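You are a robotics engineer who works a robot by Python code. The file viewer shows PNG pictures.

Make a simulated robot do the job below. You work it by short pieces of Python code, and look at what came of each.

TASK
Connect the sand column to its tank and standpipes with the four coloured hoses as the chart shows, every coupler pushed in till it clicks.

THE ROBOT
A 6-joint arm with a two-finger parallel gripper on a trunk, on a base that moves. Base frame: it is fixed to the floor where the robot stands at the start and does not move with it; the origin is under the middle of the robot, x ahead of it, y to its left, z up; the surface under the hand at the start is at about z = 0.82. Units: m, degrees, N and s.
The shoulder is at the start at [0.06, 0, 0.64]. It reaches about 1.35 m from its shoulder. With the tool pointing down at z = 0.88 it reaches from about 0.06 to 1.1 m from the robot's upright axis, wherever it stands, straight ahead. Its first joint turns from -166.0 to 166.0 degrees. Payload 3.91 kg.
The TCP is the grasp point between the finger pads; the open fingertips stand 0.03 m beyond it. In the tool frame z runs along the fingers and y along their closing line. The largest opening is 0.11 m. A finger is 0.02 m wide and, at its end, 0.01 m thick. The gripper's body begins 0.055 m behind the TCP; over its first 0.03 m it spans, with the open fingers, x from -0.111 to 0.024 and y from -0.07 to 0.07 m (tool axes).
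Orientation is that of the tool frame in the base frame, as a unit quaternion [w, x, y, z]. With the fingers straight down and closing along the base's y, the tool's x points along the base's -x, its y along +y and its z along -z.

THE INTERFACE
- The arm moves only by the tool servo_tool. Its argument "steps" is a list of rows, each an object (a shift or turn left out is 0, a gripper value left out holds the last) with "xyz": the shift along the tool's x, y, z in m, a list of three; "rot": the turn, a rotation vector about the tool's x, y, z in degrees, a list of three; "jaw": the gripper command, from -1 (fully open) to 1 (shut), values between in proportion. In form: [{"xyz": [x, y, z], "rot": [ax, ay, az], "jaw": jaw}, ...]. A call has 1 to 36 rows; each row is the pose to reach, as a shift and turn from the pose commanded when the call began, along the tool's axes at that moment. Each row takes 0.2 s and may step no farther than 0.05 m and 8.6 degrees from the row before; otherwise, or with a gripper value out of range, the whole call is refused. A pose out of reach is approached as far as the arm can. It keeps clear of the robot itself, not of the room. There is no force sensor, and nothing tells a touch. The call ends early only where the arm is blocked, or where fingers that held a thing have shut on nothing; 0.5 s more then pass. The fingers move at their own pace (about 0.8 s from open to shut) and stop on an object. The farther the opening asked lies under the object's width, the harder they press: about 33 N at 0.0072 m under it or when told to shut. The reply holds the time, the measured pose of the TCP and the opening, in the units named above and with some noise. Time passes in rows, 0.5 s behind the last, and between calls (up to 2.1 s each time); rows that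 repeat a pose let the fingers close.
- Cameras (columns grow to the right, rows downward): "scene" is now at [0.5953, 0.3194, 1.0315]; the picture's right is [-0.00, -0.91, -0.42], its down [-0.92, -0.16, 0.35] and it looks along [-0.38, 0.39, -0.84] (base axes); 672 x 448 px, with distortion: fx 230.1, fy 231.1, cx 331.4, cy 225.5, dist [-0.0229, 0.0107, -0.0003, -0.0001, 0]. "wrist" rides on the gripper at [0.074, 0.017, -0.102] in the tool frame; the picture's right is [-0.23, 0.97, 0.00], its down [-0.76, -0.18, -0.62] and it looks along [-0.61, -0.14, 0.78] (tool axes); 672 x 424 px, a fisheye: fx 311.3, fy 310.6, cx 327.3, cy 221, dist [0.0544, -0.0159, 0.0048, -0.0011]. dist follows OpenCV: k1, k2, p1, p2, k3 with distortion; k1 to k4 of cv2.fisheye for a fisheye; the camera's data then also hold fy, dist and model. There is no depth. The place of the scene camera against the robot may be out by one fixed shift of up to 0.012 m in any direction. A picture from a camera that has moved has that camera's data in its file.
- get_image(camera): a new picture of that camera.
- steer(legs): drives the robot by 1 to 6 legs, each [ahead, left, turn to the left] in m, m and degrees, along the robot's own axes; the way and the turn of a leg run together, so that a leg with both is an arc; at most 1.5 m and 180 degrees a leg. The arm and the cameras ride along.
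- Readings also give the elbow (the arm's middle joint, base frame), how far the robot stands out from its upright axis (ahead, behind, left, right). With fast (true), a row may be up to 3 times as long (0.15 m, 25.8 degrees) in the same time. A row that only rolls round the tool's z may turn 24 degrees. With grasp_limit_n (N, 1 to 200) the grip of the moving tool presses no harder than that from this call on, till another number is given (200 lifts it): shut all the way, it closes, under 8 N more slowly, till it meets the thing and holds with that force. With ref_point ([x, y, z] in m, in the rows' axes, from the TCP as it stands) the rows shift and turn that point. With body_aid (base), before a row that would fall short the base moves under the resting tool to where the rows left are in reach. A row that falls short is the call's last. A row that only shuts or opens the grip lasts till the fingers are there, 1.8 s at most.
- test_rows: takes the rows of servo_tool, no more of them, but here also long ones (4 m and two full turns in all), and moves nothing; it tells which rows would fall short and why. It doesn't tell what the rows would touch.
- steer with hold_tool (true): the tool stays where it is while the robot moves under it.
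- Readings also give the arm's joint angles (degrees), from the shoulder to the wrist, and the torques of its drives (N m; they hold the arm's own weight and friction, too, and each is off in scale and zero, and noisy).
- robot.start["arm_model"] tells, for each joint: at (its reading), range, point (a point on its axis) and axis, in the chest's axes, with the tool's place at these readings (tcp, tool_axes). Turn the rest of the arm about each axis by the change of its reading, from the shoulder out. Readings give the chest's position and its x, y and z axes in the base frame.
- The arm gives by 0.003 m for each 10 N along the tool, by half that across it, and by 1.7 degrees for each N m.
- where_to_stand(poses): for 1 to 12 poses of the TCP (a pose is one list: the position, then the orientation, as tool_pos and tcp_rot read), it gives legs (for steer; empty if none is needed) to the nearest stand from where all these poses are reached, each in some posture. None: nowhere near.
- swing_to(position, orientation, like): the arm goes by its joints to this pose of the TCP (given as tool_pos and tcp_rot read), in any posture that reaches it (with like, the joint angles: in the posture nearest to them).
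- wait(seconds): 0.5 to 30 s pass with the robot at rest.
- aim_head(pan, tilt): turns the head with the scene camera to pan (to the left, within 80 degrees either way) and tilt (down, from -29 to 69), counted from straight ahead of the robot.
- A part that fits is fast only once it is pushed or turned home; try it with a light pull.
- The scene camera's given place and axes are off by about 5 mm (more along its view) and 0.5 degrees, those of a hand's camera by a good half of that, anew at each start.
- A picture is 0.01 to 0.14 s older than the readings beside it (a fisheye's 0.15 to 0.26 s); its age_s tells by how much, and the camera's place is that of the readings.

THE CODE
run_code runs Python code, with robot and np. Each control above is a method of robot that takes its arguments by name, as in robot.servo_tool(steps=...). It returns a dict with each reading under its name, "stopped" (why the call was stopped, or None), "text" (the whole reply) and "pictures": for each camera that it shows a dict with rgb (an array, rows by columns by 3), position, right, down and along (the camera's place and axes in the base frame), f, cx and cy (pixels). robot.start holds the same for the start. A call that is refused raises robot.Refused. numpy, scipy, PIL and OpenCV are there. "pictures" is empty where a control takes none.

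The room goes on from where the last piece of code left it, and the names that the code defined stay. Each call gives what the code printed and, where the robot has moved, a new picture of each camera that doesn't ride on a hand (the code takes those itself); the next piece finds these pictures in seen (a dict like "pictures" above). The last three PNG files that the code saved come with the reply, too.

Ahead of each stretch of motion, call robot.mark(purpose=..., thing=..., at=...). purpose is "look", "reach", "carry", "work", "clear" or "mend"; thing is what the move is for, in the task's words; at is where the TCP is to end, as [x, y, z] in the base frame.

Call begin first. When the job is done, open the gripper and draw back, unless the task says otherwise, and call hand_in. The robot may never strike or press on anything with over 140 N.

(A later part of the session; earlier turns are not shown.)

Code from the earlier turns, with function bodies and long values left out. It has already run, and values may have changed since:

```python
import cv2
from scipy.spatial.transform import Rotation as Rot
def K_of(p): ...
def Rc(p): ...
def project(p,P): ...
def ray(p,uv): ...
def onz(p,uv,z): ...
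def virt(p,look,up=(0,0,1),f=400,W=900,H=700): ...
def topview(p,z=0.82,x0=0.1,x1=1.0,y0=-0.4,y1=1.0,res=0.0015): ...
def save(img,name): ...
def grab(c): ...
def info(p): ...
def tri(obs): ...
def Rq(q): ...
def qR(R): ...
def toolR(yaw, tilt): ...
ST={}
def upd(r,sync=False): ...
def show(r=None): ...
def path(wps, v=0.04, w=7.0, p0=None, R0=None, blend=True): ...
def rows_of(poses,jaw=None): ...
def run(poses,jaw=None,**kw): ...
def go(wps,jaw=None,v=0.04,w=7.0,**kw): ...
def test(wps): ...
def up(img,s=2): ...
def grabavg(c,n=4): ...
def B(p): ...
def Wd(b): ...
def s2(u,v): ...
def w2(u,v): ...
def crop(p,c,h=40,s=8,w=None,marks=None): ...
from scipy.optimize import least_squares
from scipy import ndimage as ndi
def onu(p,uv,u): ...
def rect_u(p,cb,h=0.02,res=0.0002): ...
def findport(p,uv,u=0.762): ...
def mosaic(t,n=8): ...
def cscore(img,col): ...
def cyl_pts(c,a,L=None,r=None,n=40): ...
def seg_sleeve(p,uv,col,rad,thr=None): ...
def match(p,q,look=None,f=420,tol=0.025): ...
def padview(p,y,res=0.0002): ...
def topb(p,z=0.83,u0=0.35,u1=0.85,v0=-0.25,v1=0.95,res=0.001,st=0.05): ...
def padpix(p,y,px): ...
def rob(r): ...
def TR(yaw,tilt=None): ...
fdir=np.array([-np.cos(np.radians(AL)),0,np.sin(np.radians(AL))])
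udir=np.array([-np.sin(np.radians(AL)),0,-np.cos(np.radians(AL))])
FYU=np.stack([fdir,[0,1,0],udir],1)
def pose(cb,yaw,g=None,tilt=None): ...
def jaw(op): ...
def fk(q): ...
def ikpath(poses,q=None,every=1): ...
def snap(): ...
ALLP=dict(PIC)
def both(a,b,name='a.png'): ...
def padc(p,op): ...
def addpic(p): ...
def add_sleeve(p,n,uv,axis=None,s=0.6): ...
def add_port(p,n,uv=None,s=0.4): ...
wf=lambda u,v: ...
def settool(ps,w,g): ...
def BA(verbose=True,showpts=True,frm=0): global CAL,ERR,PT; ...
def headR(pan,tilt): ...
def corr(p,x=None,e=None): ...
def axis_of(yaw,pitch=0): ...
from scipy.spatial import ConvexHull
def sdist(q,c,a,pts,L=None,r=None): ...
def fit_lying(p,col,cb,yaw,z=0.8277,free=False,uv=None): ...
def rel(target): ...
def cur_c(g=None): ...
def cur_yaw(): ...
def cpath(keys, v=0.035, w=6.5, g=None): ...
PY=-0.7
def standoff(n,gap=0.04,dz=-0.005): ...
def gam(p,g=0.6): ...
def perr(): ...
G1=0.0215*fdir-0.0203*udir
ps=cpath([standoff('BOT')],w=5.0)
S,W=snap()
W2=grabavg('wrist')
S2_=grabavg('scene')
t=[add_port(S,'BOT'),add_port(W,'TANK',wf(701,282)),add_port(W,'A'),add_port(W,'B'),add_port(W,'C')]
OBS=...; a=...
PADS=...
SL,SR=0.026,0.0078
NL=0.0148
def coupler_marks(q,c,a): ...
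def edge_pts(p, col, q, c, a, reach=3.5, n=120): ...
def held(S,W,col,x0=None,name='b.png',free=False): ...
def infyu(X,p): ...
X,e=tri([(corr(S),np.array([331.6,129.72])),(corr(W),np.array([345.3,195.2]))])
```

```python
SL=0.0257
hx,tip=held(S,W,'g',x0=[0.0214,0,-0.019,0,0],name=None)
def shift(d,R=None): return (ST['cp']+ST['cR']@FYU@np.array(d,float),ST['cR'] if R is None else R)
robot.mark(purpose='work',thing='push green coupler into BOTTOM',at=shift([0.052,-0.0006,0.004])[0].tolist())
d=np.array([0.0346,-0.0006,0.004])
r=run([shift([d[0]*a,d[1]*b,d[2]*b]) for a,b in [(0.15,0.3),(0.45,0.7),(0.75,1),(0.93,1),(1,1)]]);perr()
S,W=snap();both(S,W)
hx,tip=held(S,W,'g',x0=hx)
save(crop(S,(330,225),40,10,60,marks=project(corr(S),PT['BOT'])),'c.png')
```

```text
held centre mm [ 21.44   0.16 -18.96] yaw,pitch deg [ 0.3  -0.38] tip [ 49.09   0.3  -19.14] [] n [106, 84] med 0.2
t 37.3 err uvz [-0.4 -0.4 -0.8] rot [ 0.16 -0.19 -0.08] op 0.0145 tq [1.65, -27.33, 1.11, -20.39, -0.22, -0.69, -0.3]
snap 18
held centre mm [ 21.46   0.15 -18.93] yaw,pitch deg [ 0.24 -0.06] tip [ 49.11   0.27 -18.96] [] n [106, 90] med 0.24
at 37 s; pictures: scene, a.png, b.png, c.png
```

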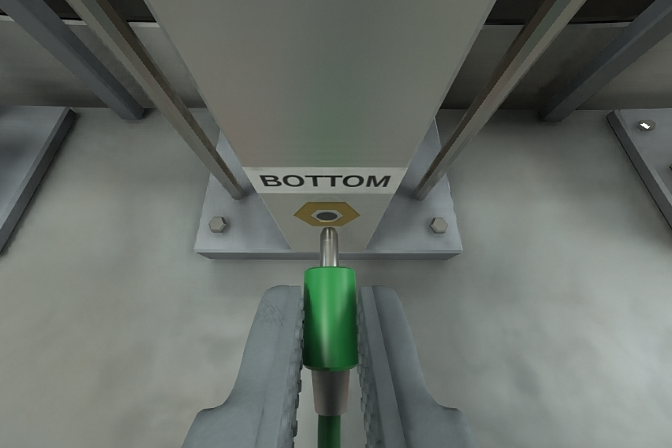

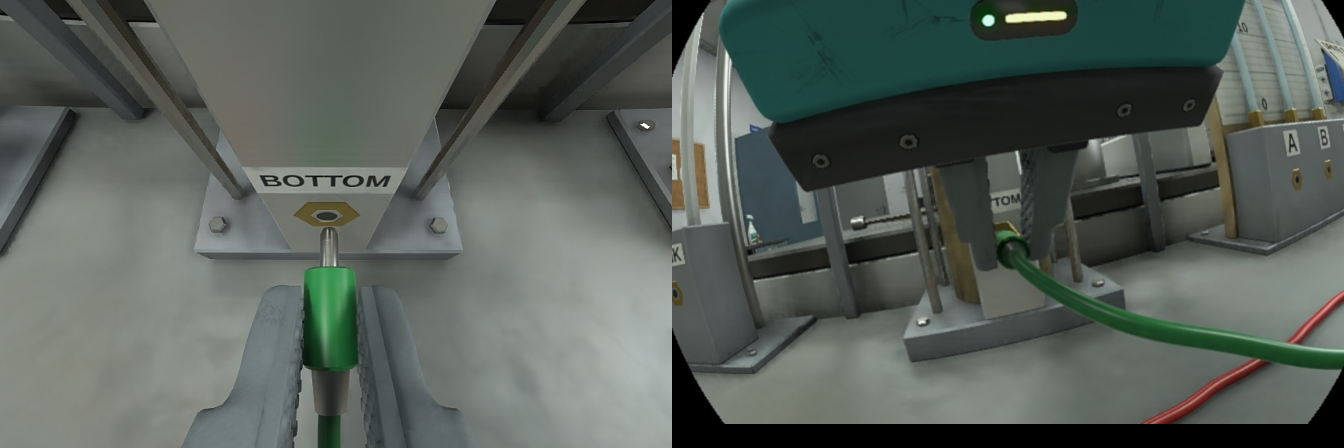

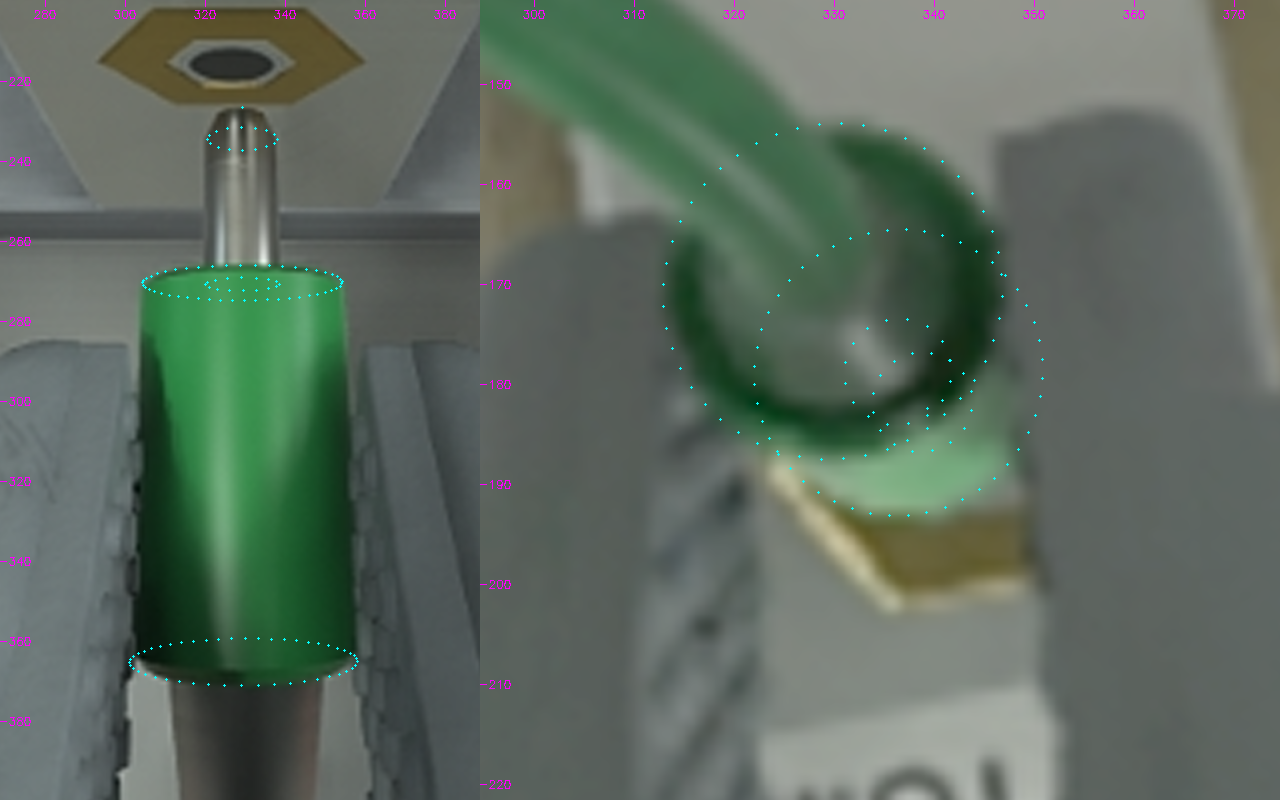

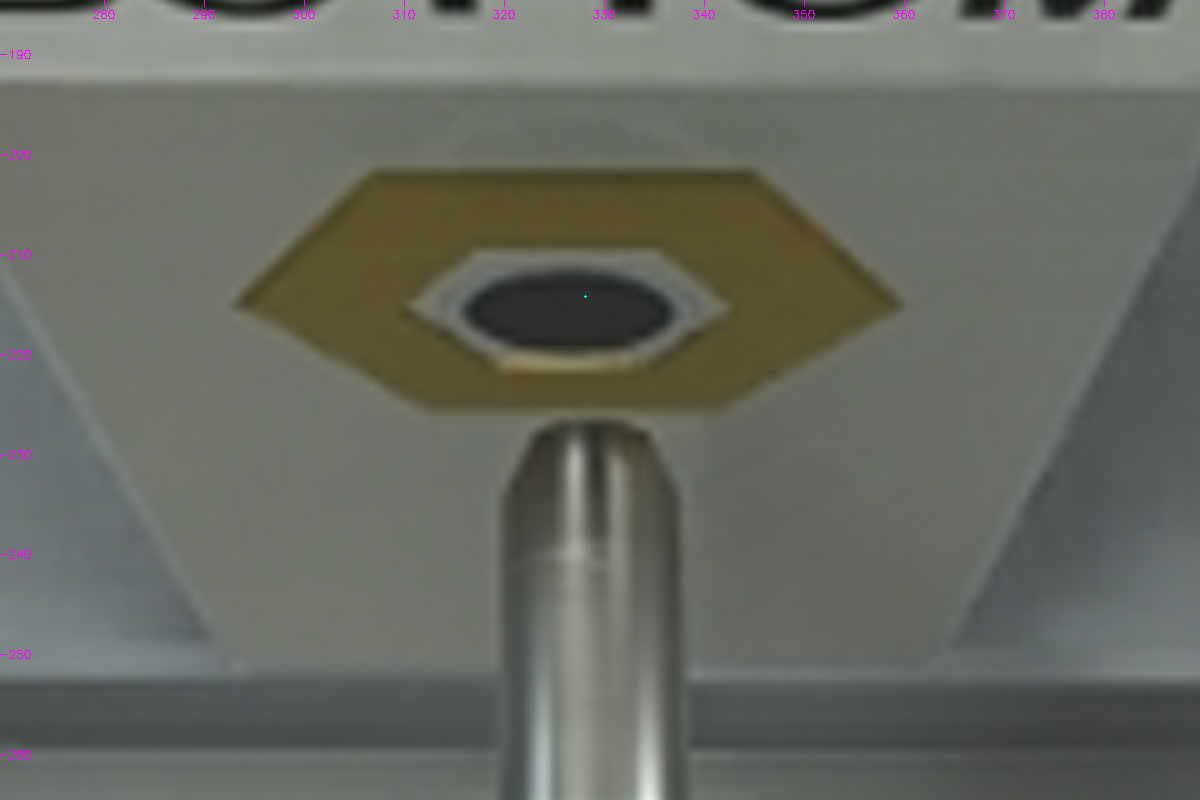

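```python
HR=0.0112
def hexpts(c,r=None):
    r=r or HR;t=np.radians(np.arange(6)*60);return c+r*(np.cos(t)[:,None]*axis_of(90+PY)+np.sin(t)[:,None]*np.array([0,0,1.]))
def hex_edges(p,q,c,reach):
    V=project(q,hexpts(c));cen=V.mean(0);out=[]
    t=np.arange(-reach,reach+.01,0.1)
    for k in range(6):
        a,b=V[k],V[(k+1)%6];n=np.array([b[1]-a[1],a[0]-b[0]]);n/=np.linalg.norm(n)
        if n@(a-cen)<0: n=-n
        for s in np.linspace(0.15,0.85,10):
            P=a+(b-a)*s;XY=P+t[:,None]*n
            pr=np.stack([ndi.map_coordinates(p['rgb'][...,j].astype(float),[XY[:,1],XY[:,0]],order=1) for j in range(3)],-1)
            y=(pr[:,0]-pr[:,2])/(pr[:,0]+10);i0=y[:len(y)*3//4].argmax();hi=y[i0];lo=y[-6:].mean()
            if hi<0.3 or abs(lo)>0.16 or abs(pr[-3,1]-pr[-3,0])>14 or hi>0.62: continue
            d=pr[:,0]-pr[:,2];w=(d-d[-6:].mean())/(d[i0]-d[-6:].mean());j=np.where((w[:-1]>0.5)&(w[1:]<=0.5))[0]
            if len(j): j=j[-1];out.append(np.r_[P+n*(t[j]+0.1*(w[j]-0.5)/(w[j]-w[j+1])),k])
    return np.array(out).reshape(-1,3)
def fit_port(S,W,n,free=False,name='c.png',usew=True):
    qs=[corr(S),corr(W)];x=PT[n].copy()
    if free: x=np.r_[x,HR]
    for reach in(6,4,3):
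        E=[hex_edges(p,q,x[:3],reach) for p,q in zip((S,W),qs)]
        if not usew: E[1]=E[1][:0]
        def f(x):
            res=[(x[:3]-PT[n])/0.003]
            for q,e in zip(qs,E):
                V=project(q,hexpts(x[:3],*x[3:]));k=e[:,2].astype(int);a=V[k];d=V[(k+1)%6]-a;d/=np.linalg.norm(d,axis=1)[:,None]
                res.append((e[:,0]-a[:,0])*d[:,1]-(e[:,1]-a[:,1])*d[:,0])
            return np.concatenate(res)
        s=least_squares(f,x,loss='cauchy',f_scale=0.4 if reach<5 else 1.5,x_scale=0.001);x=s.x
    o=infyu(x[:3],S);print('ring',n,B(x[:3]),'in hand',(o*1e3).round(2),x[3:],[len(e) for e in E],np.median(abs(s.fun)).round(2))
    if name: save(np.hstack([crop(p,project(q,x[:3])[0],35,8,45,marks=project(q,np.vstack([hexpts(x[:3]),x[:3]]))) for p,q in zip((S,gam(W)),qs)]),name)
    return o
fit_port(ALLP['S17'],ALLP['W17'],'BOT',True);fit_port(S,W,'BOT',True);o=fit_port(S,W,'BOT');fit_port(S,W,'BOT',name=None,usew=False)
```

```text
ring BOT [0.7723 0.5679 0.8904] in hand [ 86.81  -0.69 -14.61] [0.0113] [60, 22] 0.1
ring BOT [0.7717 0.5692 0.8909] in hand [ 52.58   1.11 -17.25] [0.0113] [59, 17] 0.15
ring BOT [0.7717 0.5692 0.891 ] in hand [ 52.54   1.09 -17.16] [] [59, 18] 0.13
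ring BOT [0.7716 0.5692 0.8913] in hand [ 52.44   1.13 -16.92] [] [59, 0] 0.14
at 37 s; pictures: c.png
```

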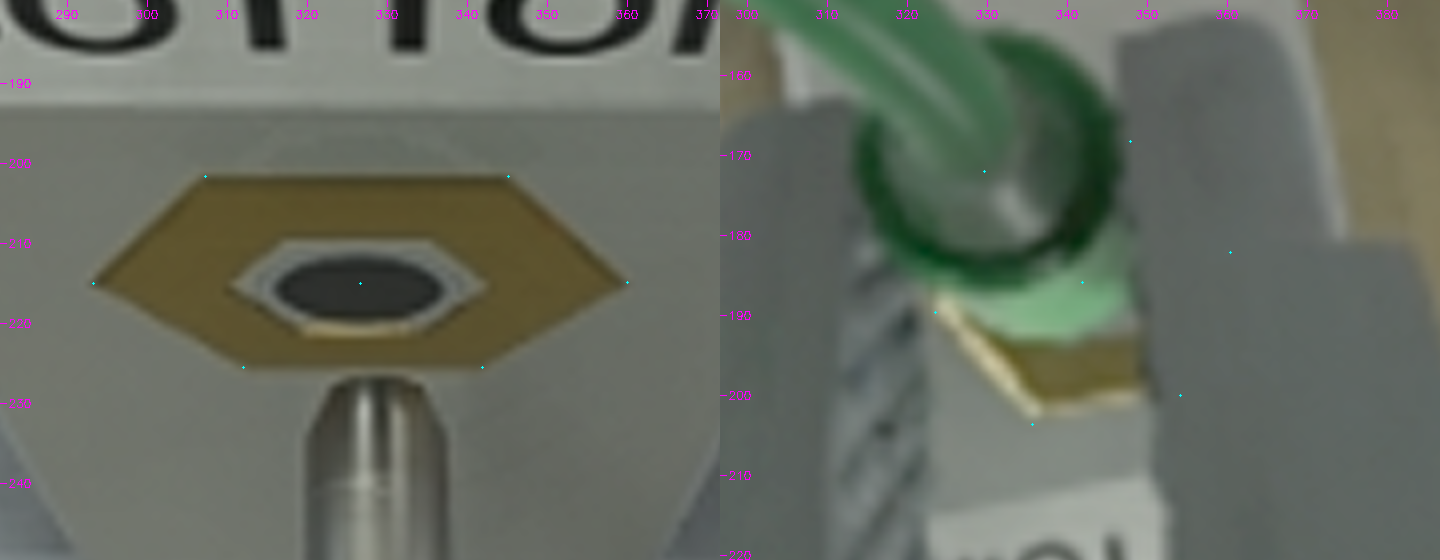

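```python
HR=0.01128
r=run([shift([0.001,0.0008,0.0013]),shift([0.002,0.0008,0.0013])]);perr()
S,W=snap()
hx,tip=held(S,W,'g',x0=hx,name=None);o=fit_port(S,W,'BOT');print((o-tip-[0,0,0.0004])*1e3)
```

```text
t 38.2 err uvz [ 0.6 -0.2 -0.6] rot [ 0.13 -0.34 -0.07] op 0.0145 tq [1.45, -27.85, 0.97, -20.59, -0.1, -0.7, -0.32]
snap 19
held centre mm [ 21.43   0.14 -18.99] yaw,pitch deg [ 0.3  -0.12] tip [ 49.08   0.28 -19.05] [] n [104, 89] med 0.25
code38:28: RuntimeWarning: invalid value encountered in divide
  V=project(q,hexpts(x[:3],*x[3:]));k=e[:,2].astype(int);a=V[k];d=V[(k+1)%6]-a;d/=np.linalg.norm(d,axis=1)[:,None]
ring BOT [0.7728 0.5689 0.8916] in hand [ 50.66  -0.15 -18.2 ] [] [54, 18] 0.15
[ 1.5779 -0.4297  0.4479]
at 38 s; pictures: scene, c.png
```

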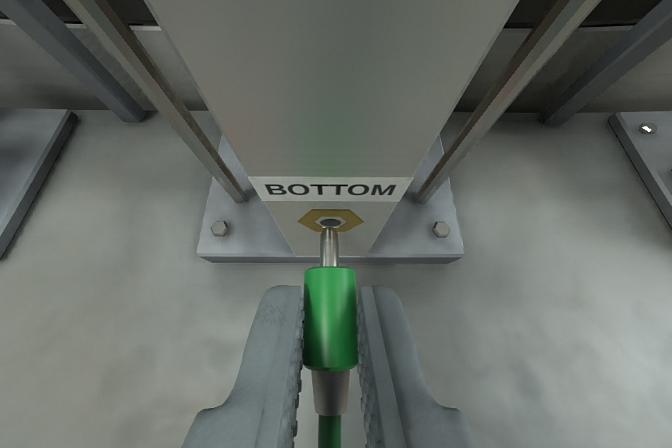

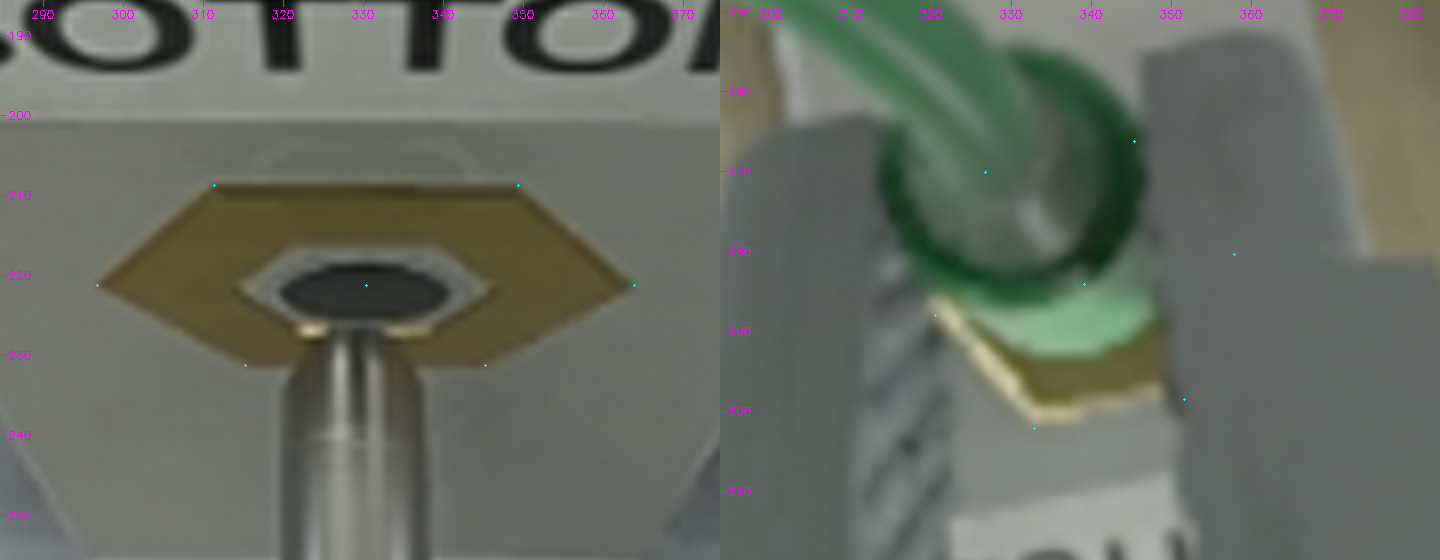

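```python
def jac(q):
    q=np.array(q,float);a,R,_=fk(q);p0=a+R@G1;J=[]
    for i in range(7):
        d=np.zeros(7);d[i]=0.01;a,R,_=fk(q+d);J.append((a+R@G1-p0)/np.radians(0.01))
    return np.array(J)
def base_tq(): ST['tq0']=np.array(ST['r']['joint torques']);ST['q0']=np.array(ST['r']['joint angles'])
def force():
    q=np.array(ST['r']['joint angles']);d=np.array(ST['r']['joint torques'])-ST['tq0'];d[1]+=61*(np.sin(np.radians(q[1]))-np.sin(np.radians(ST['q0'][1])))
    w=1/np.array([.5,.8,1e3,.6,.1,.1,.08]);F=np.linalg.lstsq(jac(q)*w[:,None],d*w,rcond=None)[0];print('force by hand uvz N',B(F).round(1));return B(F)
base_tq()
r=run([shift([f,-0.0003,0.0003]) for f in(0.002,0.005,0.008,0.011,0.014,0.017)]);perr();force()
S,W=snap()
hx,tip=held(S,W,'g',x0=hx)
save(crop(S,(330,270),40,10,60),'c.png')
```

```text
t 39.7 err uvz [-4.9 -1.  -0.3] rot [ 0.16  0.34 -0.13] op 0.0144 tq [3.36, -27.92, 1.15, -26.53, -0.93, -2.4, -0.32]
force by hand uvz N [13.5  0.5  2.7]
snap 20
held centre mm [ 21.38   0.1  -19.16] yaw,pitch deg [-0.18 -0.85] tip [ 49.03   0.01 -19.57] [] n [102, 92] med 0.24
at 40 s; pictures: scene, b.png, c.png
```

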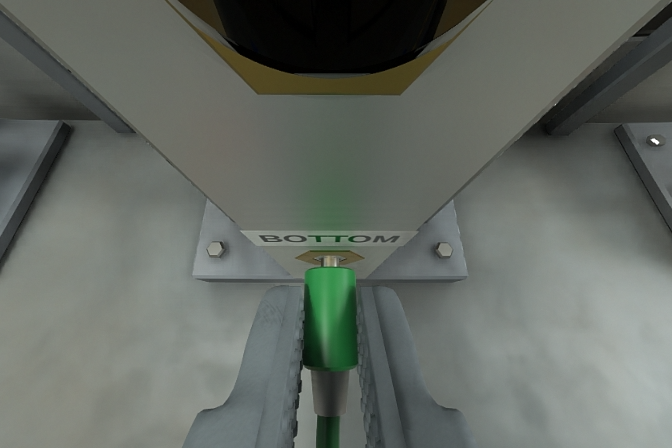

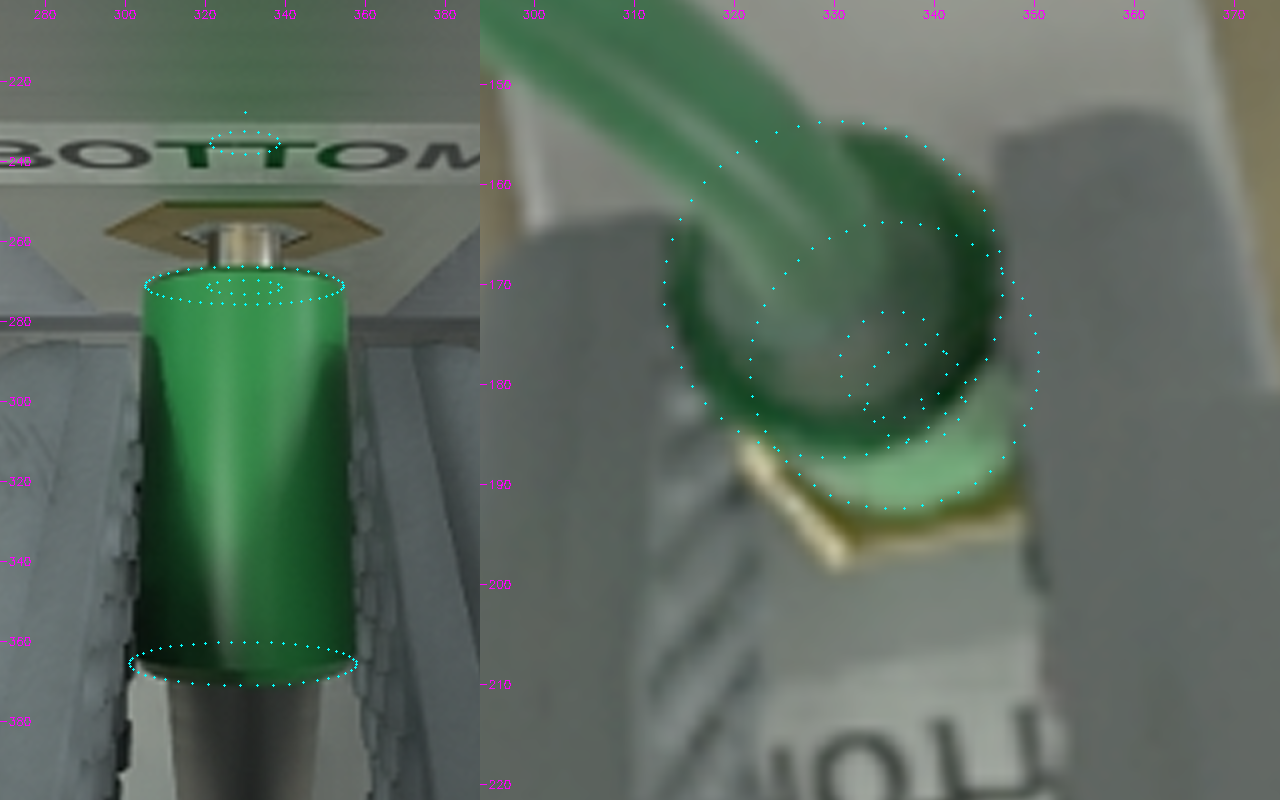

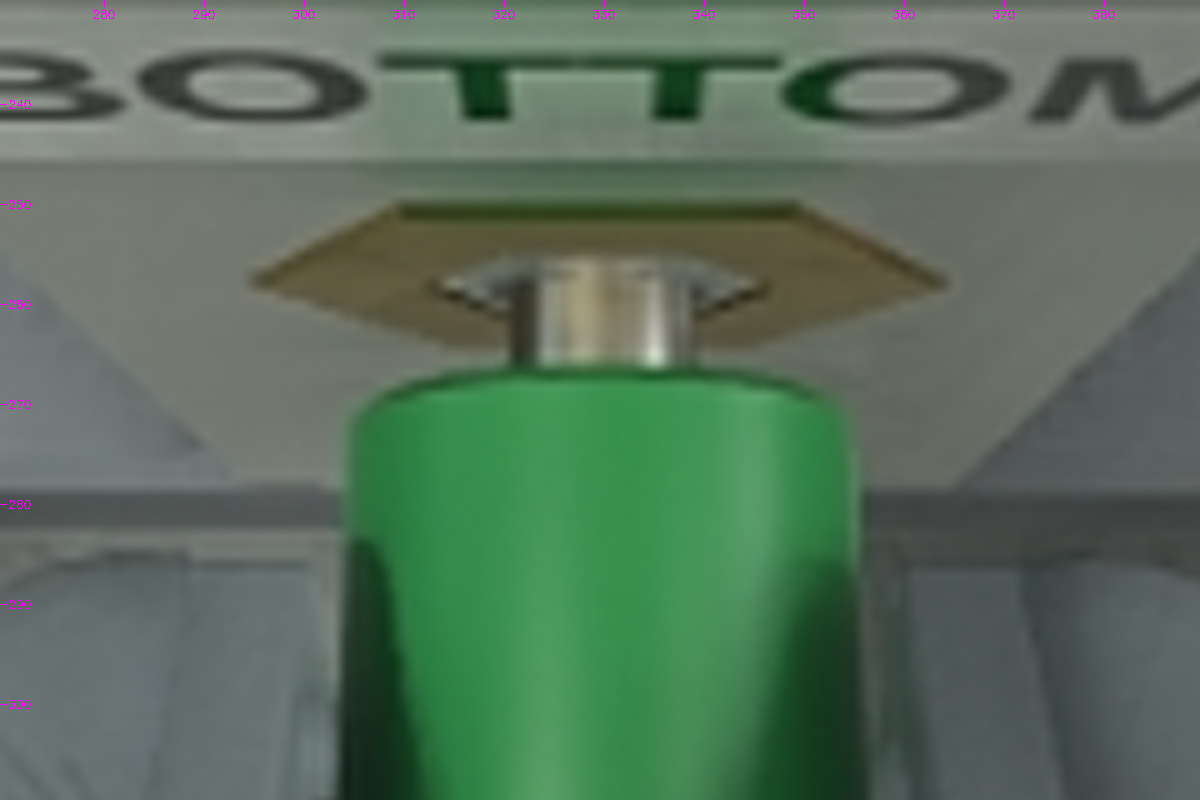

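```python
def gap(S,hx,name='c.png'):
    # sleeve front to brass ring, from the ring's side corners in the scene picture
    q=corr(S);fs=np.arange(0.02,0.06,0.0001);o=[]
    for sy in(1,-1):
        P=np.array([[f,hx[1]+sy*0.0098,hx[2]+hx[4]*0.013] for f in fs])@FYU.T@S['tR'].T+S['tp'];uv=project(q,P)
        pr=np.stack([ndi.map_coordinates(S['rgb'][...,j].astype(float),[uv[:,1],uv[:,0]],order=1) for j in range(3)],-1)
        y=-(pr[:,2]-ndi.median_filter(pr[:,2],41))+(pr[:,0]-ndi.median_filter(pr[:,0],41))*0.6;y=ndi.gaussian_filter1d(y,3);o.append(fs[y.argmax()])
    g=(np.array(o)-hx[0]-SL/2)*1e3;print('gap mm',g.round(2))
    if name: save(crop(S,(330,270),30,10,55),name)
    return g.mean()
gap(S,hx)
def shift(d,pitch=0):
    c=ST['cp']+ST['cR']@(G1+FYU@np.array(d,float));R=ST['cR']@Rot.from_rotvec([0,-pitch,0],degrees=True).as_matrix();return (c-R@G1,R)
print(B(shift([0,0,0],5)[1]@fdir))
r=run([shift([f,0,-0.17*f],f*80) for f in(0.002,0.004,0.006)]);perr();force()
S,W=snap()
hx,tip=held(S,W,'g',x0=hx);gap(S,hx)
```

```text
gap mm [4.67 4.67]
[ 0.9961 -0.0122  0.0872]
t 40.9 err uvz [-5.6  0.7 -0.3] rot [ 0.04  0.43 -0.01] op 0.0144 tq [5.04, -24.0, 0.81, -27.53, -1.11, -2.95, -0.42]
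force by hand uvz N [22.6  0.7 -0.3]
snap 21
held centre mm [ 21.21   0.05 -19.13] yaw,pitch deg [-0.65 -1.  ] tip [ 48.85  -0.26 -19.61] [] n [84, 93] med 0.25
gap mm [0.24 0.24]
at 41 s; pictures: scene, b.png, c.png
```

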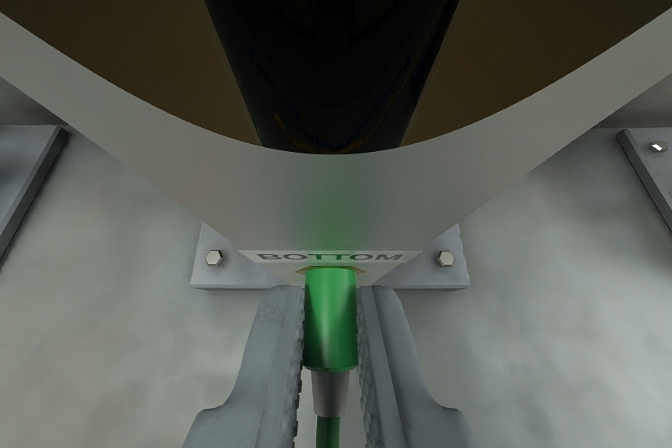

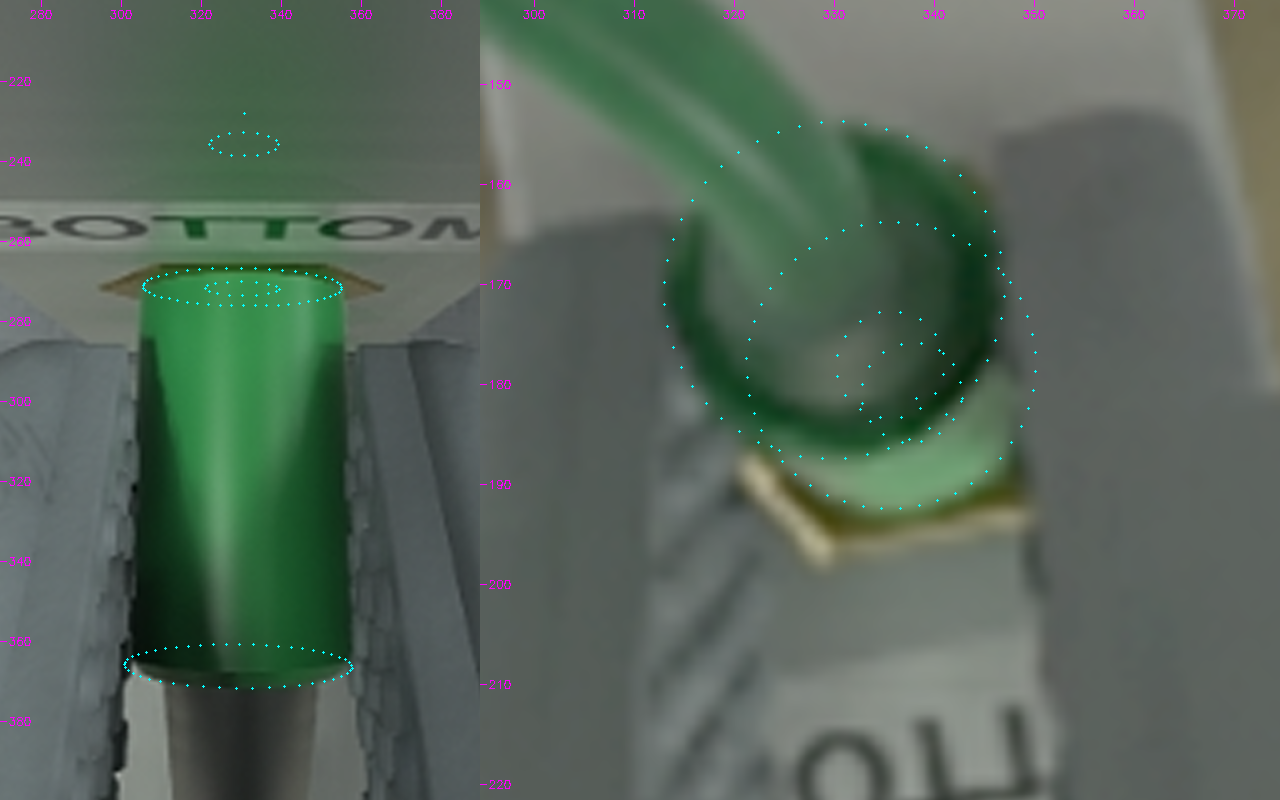

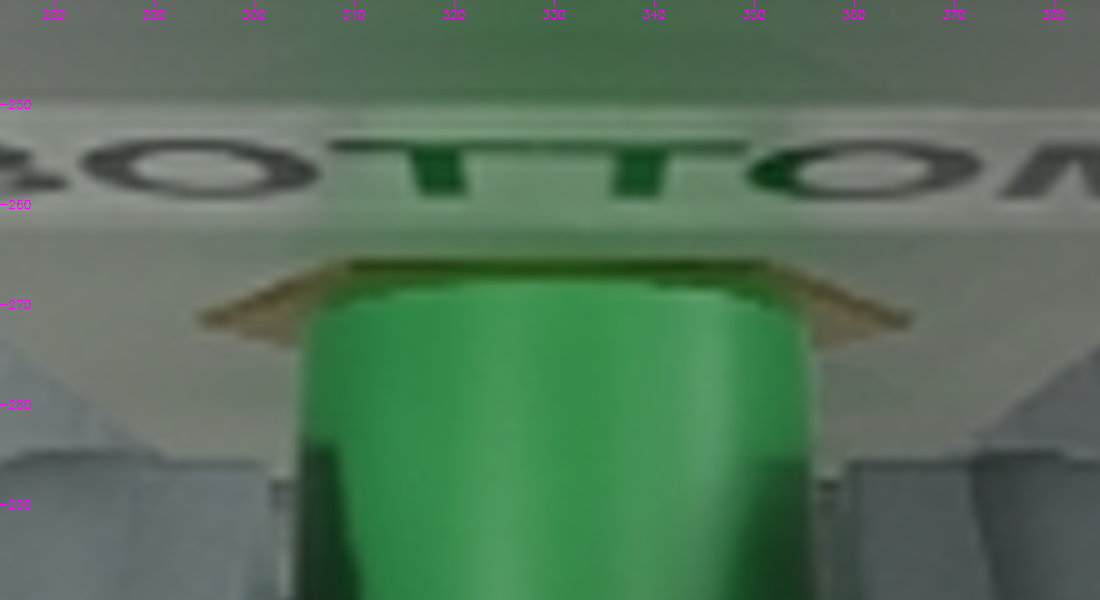

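```python
r=run([shift([f,0,-0.1*f],f*80) for f in(0.0025,)]);perr();force()
S,W=snap();hx,tip=held(S,W,'g',x0=hx,name=None);gap(S,hx,'a.png')
r=run([shift([f,0,-0.1*f],f*80) for f in(-0.004,-0.008,-0.0115)]);perr();force()
S,W=snap();hx,tip=held(S,W,'g',x0=hx,name=None);gap(S,hx,'b.png')
```

```text
t 41.3 err uvz [-7.8  0.7 -0. ] rot [0.02 0.78 0.08] op 0.0144 tq [6.04, -22.56, 1.07, -29.16, -1.55, -3.41, -0.14]
force by hand uvz N [28.3  0.2 -0.2]
snap 22
held centre mm [ 21.07   0.06 -19.14] yaw,pitch deg [-0.73 -1.01] tip [ 48.71  -0.29 -19.63] [] n [84, 91] med 0.2
gap mm [0.28 0.28]
t 42.2 err uvz [ 3.5  0.5 -1.7] rot [ 0.05 -0.41 -0.12] op 0.0144 tq [1.45, -30.8, 1.44, -19.62, 0.04, -0.13, -0.35]
force by hand uvz N [-4.4 -1.1  0.5]
snap 23
held centre mm [ 20.86   0.08 -19.19] yaw,pitch deg [-0.47 -0.4 ] tip [ 48.51  -0.15 -19.39] [] n [82, 92] med 0.22
gap mm [0.29 0.19]
at 42 s; pictures: scene, a.png, b.png
```

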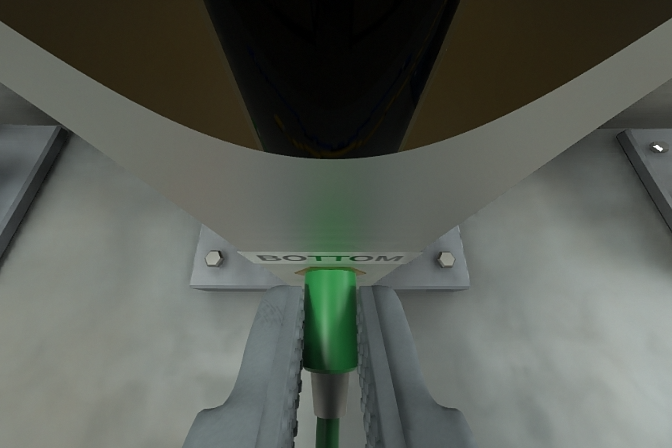

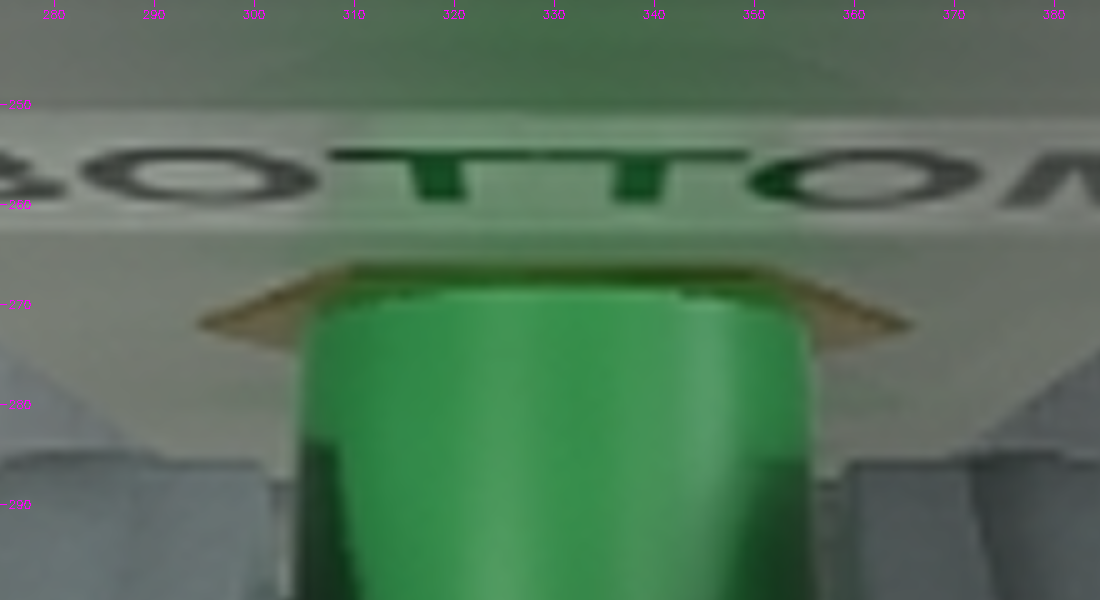

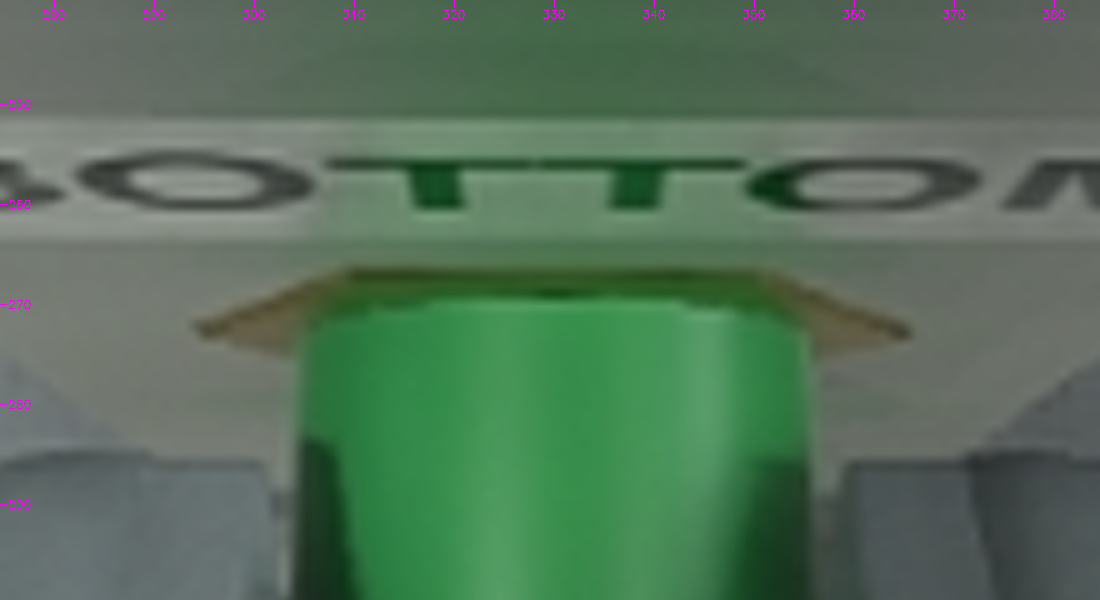

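```python
G1=0.0215*fdir-0.019*udir
def release(unload=0.0025,op=0.04):
    return run([shift([unload,0,0])],jaw(op))
robot.mark(purpose='clear',thing='green coupler in BOTTOM',at=shift([-0.04,0,0.03])[0].tolist())
r=run([shift([0.0025,0,0]),shift([0.0025,0,0]),shift([0.0,0,0.002]),shift([-0.012,0,0.012]),shift([-0.03,0,0.024]),shift([-0.04,0,0.03])],jaw(0.04));perr()
S,W=snap();both(S,W,'a.png')
ps=cpath([[0.675,0.48,0.945,-22],[0.615,0.09,0.915,-85]],v=0.04)
ikpath(ps,every=3)
robot.mark(purpose='reach',thing='green hose, right coupler',at=ps[-1][0].tolist())
r=run(ps);perr();print(r['stands out'])
S,W=snap();both(S,W,'b.png');save(topb(S,0.8277,.4,.8,-.2,.3,0.0006),'c.png')
```

```text
t 43.9 err uvz [ 0.3 -0.6 -1.7] rot [ 0.05 -0.45  0.15] op 0.0408 tq [0.98, -24.89, 0.83, -20.26, -0.12, -0.6, -0.23]
snap 24
0 [-20.  -2. 113. -42.  27.  54.] tcp [0.69  0.562 0.944] wrist [0.53 0.57 1.08] elbow [0.04 0.39 1.23]
3 [-19.  -5. 114. -50.  39.  70.] tcp [0.657 0.495 0.964] wrist [0.51 0.55 1.1 ] elbow [0.01 0.38 1.23]
6 [-14.  -6. 115. -54.  49.  82.] tcp [0.636 0.406 0.963] wrist [0.51 0.5  1.1 ] elbow [-0.    0.38  1.23]
9 [ -6.  -5. 115. -55.  57.  89.] tcp [0.62  0.302 0.959] wrist [0.54 0.43 1.09] elbow [0.01 0.38 1.23]
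12 [  4.  -1. 113. -55.  62.  95.] tcp [0.613 0.193 0.947] wrist [0.57 0.34 1.08] elbow [0.04 0.38 1.23]
15 [ 11.   3. 110. -55.  64.  98.] tcp [0.613 0.111 0.934] wrist [0.6  0.27 1.07] elbow [0.08 0.37 1.23]
t 48.4 err uvz [ 1.2 -1.1 -2.1] rot [ 0.41 -0.25  0.07] op 0.0408 tq [1.13, -27.37, 0.82, -20.1, -0.93, 0.34, -0.24]
[0.715, 0.305, 0.305, 0.305]
snap 25
at 48 s; pictures: scene, a.png, b.png, c.png
```

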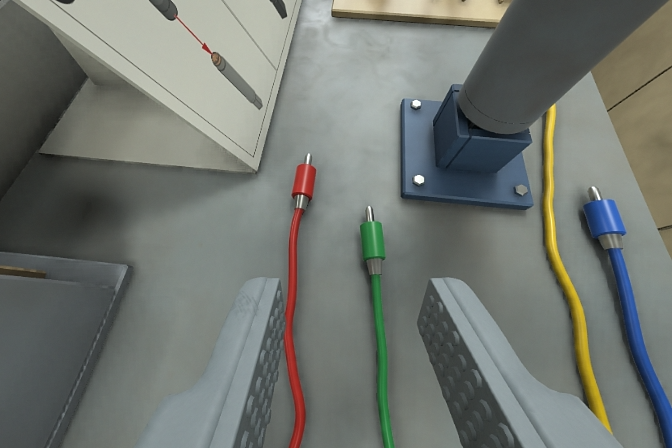

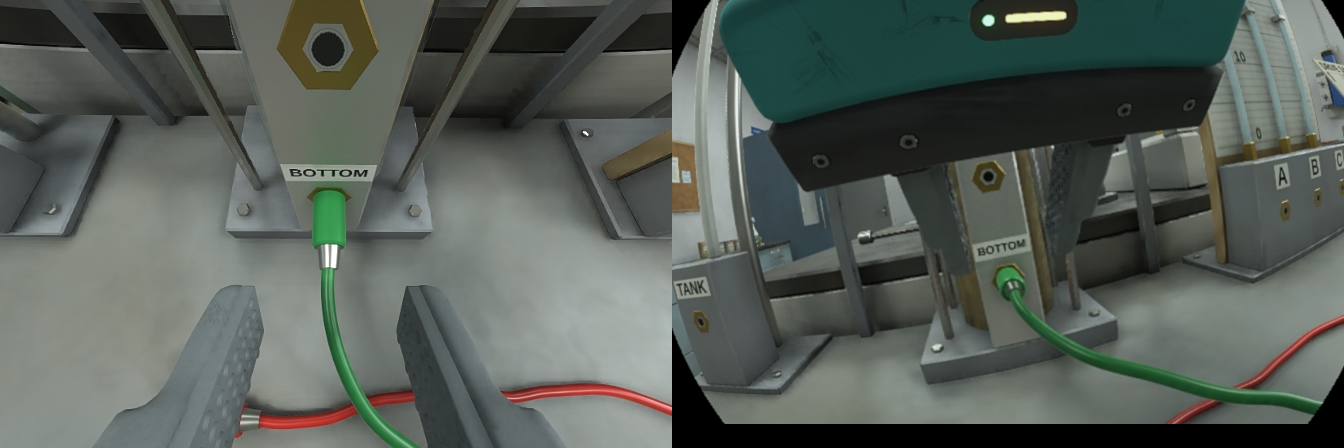

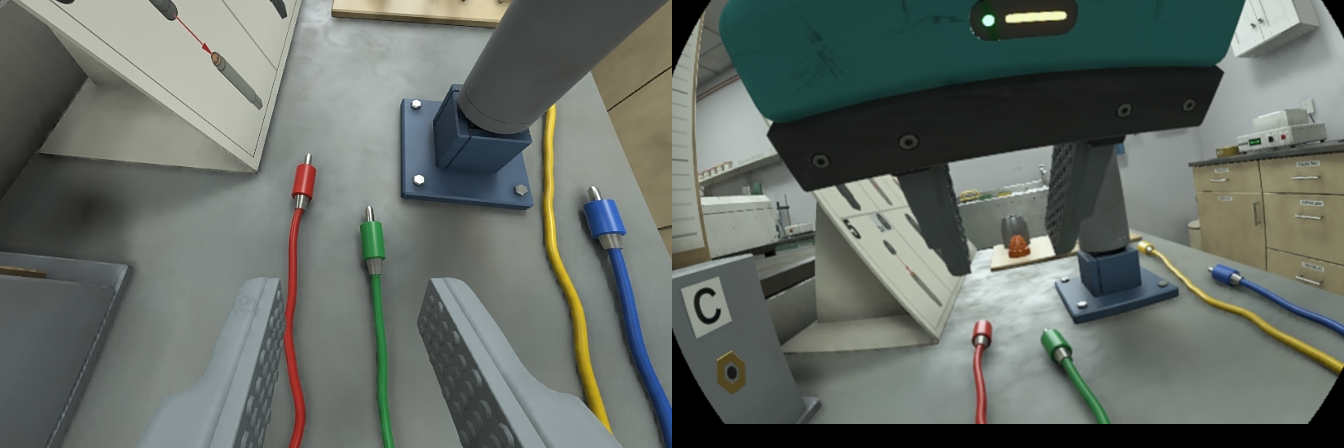

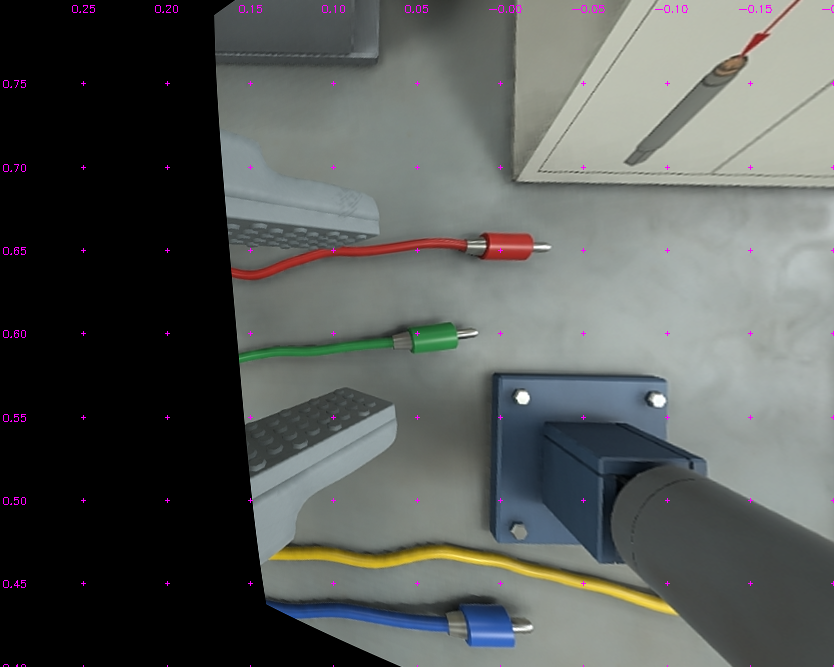

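```python
def lying(p,col,cb,yaw,z=0.8278,name=None,freez=False):
    q=corr(p);x=np.array([cb[0],cb[1],yaw/1000,z,0])
    ca=lambda x:(Wd([x[0],x[1],x[3]]),axis_of(x[2]*1000,x[4]*1000))
    for reach in(8,5,3.5,3):
        E=edge_pts(p,col,q,*ca(x),reach)
        s=least_squares(lambda x:np.r_[sdist(q,*ca(x),E),(x[3]-z)/(0.005 if freez else 1e-5),x[4]/(0.01 if freez else 1e-5)],x,loss='soft_l1' if reach>6 else 'cauchy',f_scale=0.4 if reach<6 else 1.0,x_scale=0.001);x=s.x
    print('lying',col,x[[0,1,3]],'yaw,pitch',(x[[2,4]]*1000).round(1),len(E),np.median(abs(s.fun)).round(2),'in hand',(infyu(ca(x)[0],p)*1e3).round(1))
    if name: save(crop(p,project(q,ca(x)[0])[0],70,5,70,marks=coupler_marks(q,*ca(x))),name)
    return np.array([x[0],x[1],x[3]]),x[2]*1000
ZG=0.8270   # commanded sleeve height at which the fingertips just rest on the bench
def descend(cb,yaw,op=0.04,zg=None):
    zg=zg or ZG
    ps=cpath([[cb[0],cb[1],zg+0.022,yaw]],v=0.03)[:-1]+[pose([cb[0],cb[1],zg+d],yaw,G1) for d in(0.018,0.009,0.003,0.0)]
    r=run(ps,jaw(op));perr();return r
cb,yaw=lying(S,'g',[.598,.04],-84,name='c.png')
robot.mark(purpose='reach',thing='green hose, right coupler',at=pose([cb[0],cb[1],ZG],yaw,G1)[0].tolist())
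base_tq();descend(cb,yaw);force()
S,W=snap();both(S,W);hx,tip=held(S,W,'g',x0=[0.0214,0,-0.019,0,0])
```

```text
lying g [0.5975 0.0416 0.8278] yaw,pitch [-82.9   0. ] 108 0.09 in hand [  67.7  -23.3 -103.5]
t 50.3 err uvz [ 1.1 -0.9  0.9] rot [-0.21 -0.13  0.05] op 0.0402 tq [1.06, -24.19, 0.89, -14.67, 0.52, 0.25, -0.19]
force by hand uvz N [-1.5  1.1 -8.8]
snap 26
held centre mm [ 21.22  -1.68 -19.86] yaw,pitch deg [-0.53  3.21] tip [ 48.83  -1.93 -18.31] [] n [95, 53] med 0.29
at 50 s; pictures: scene, c.png, a.png, b.png
```

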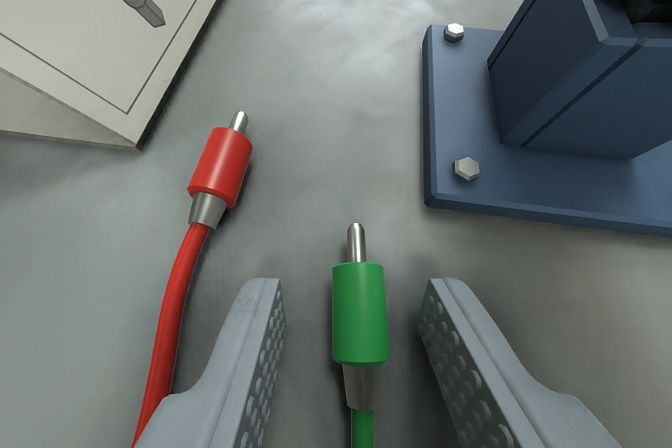

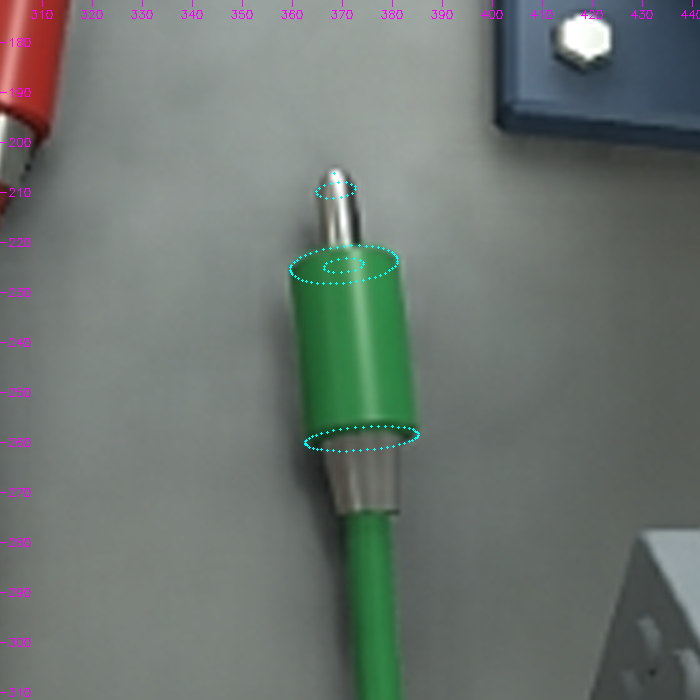

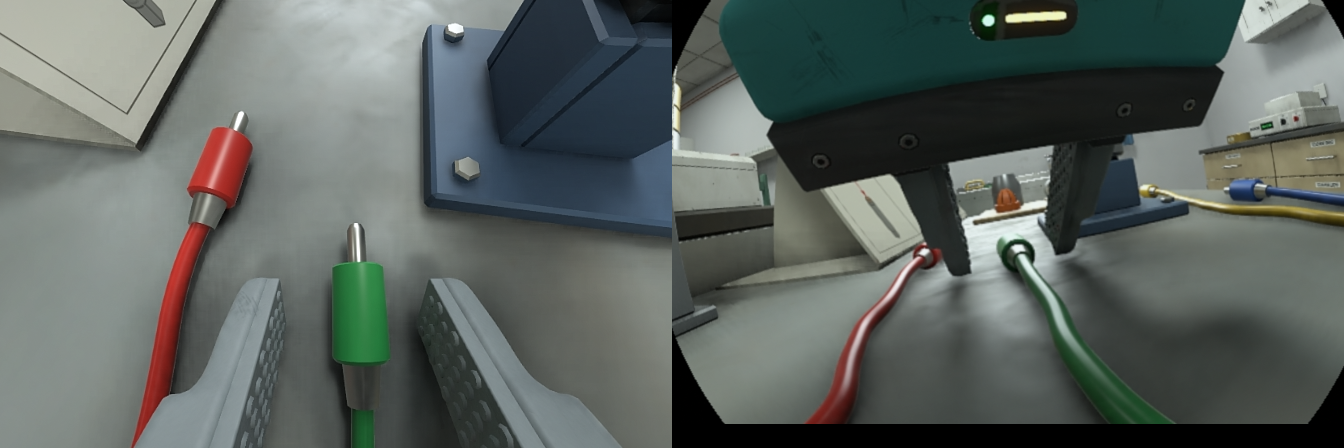

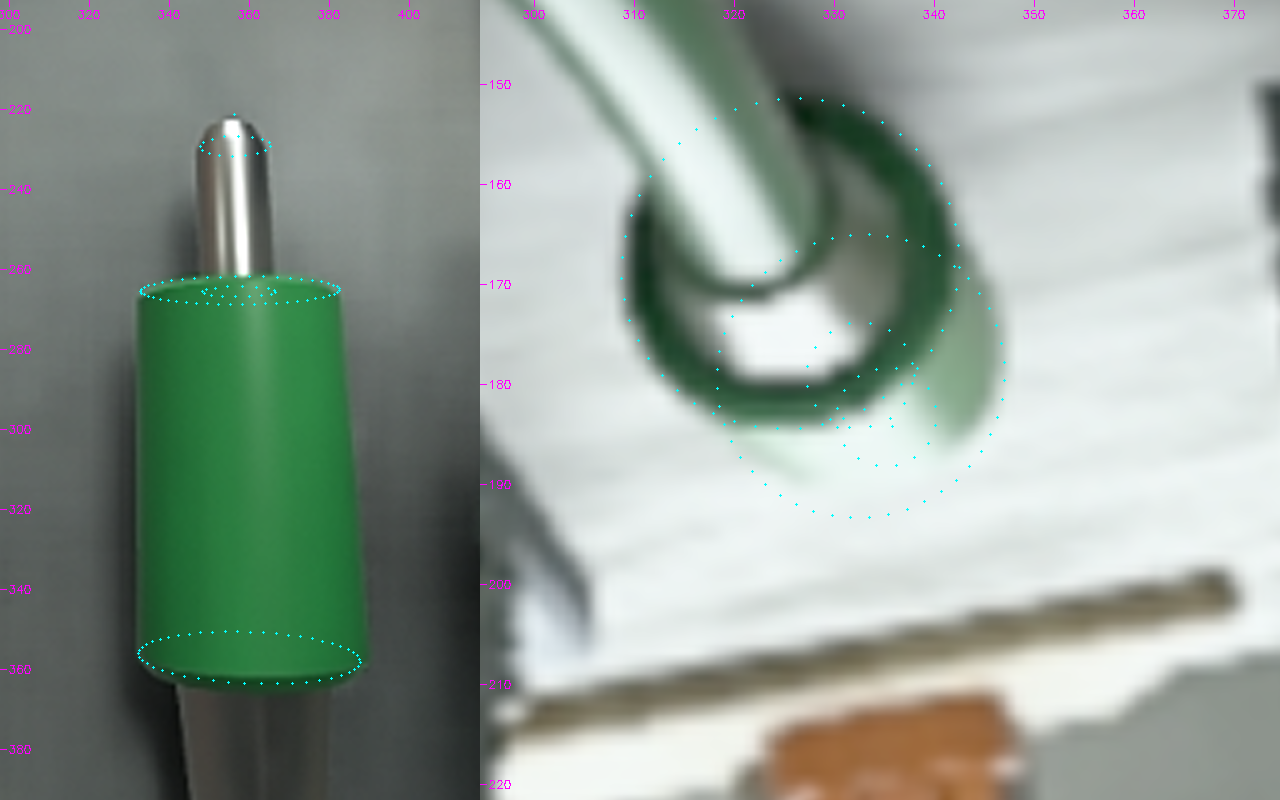

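```python
r=run([shift([0,-0.001,0])],1.0);perr();force()
S,W=snap();hx,tip=held(S,W,'g',x0=[0.0214,0,-0.019,0,0])
```

```text
t 51.0 err uvz [ 1.4 -0.6  0.4] rot [-0.13 -0.08  0.37] op 0.0148 tq [2.8, -24.04, 0.95, -11.82, 0.82, 0.65, -0.27]
force by hand uvz N [ -3.7  -0.3 -11.3]
snap 27
held centre mm [ 21.4   -0.15 -19.84] yaw,pitch deg [ 0.85 -2.29] tip [ 49.03   0.26 -20.94] [] n [88, 57] med 0.28
at 51 s; pictures: scene, b.png
```

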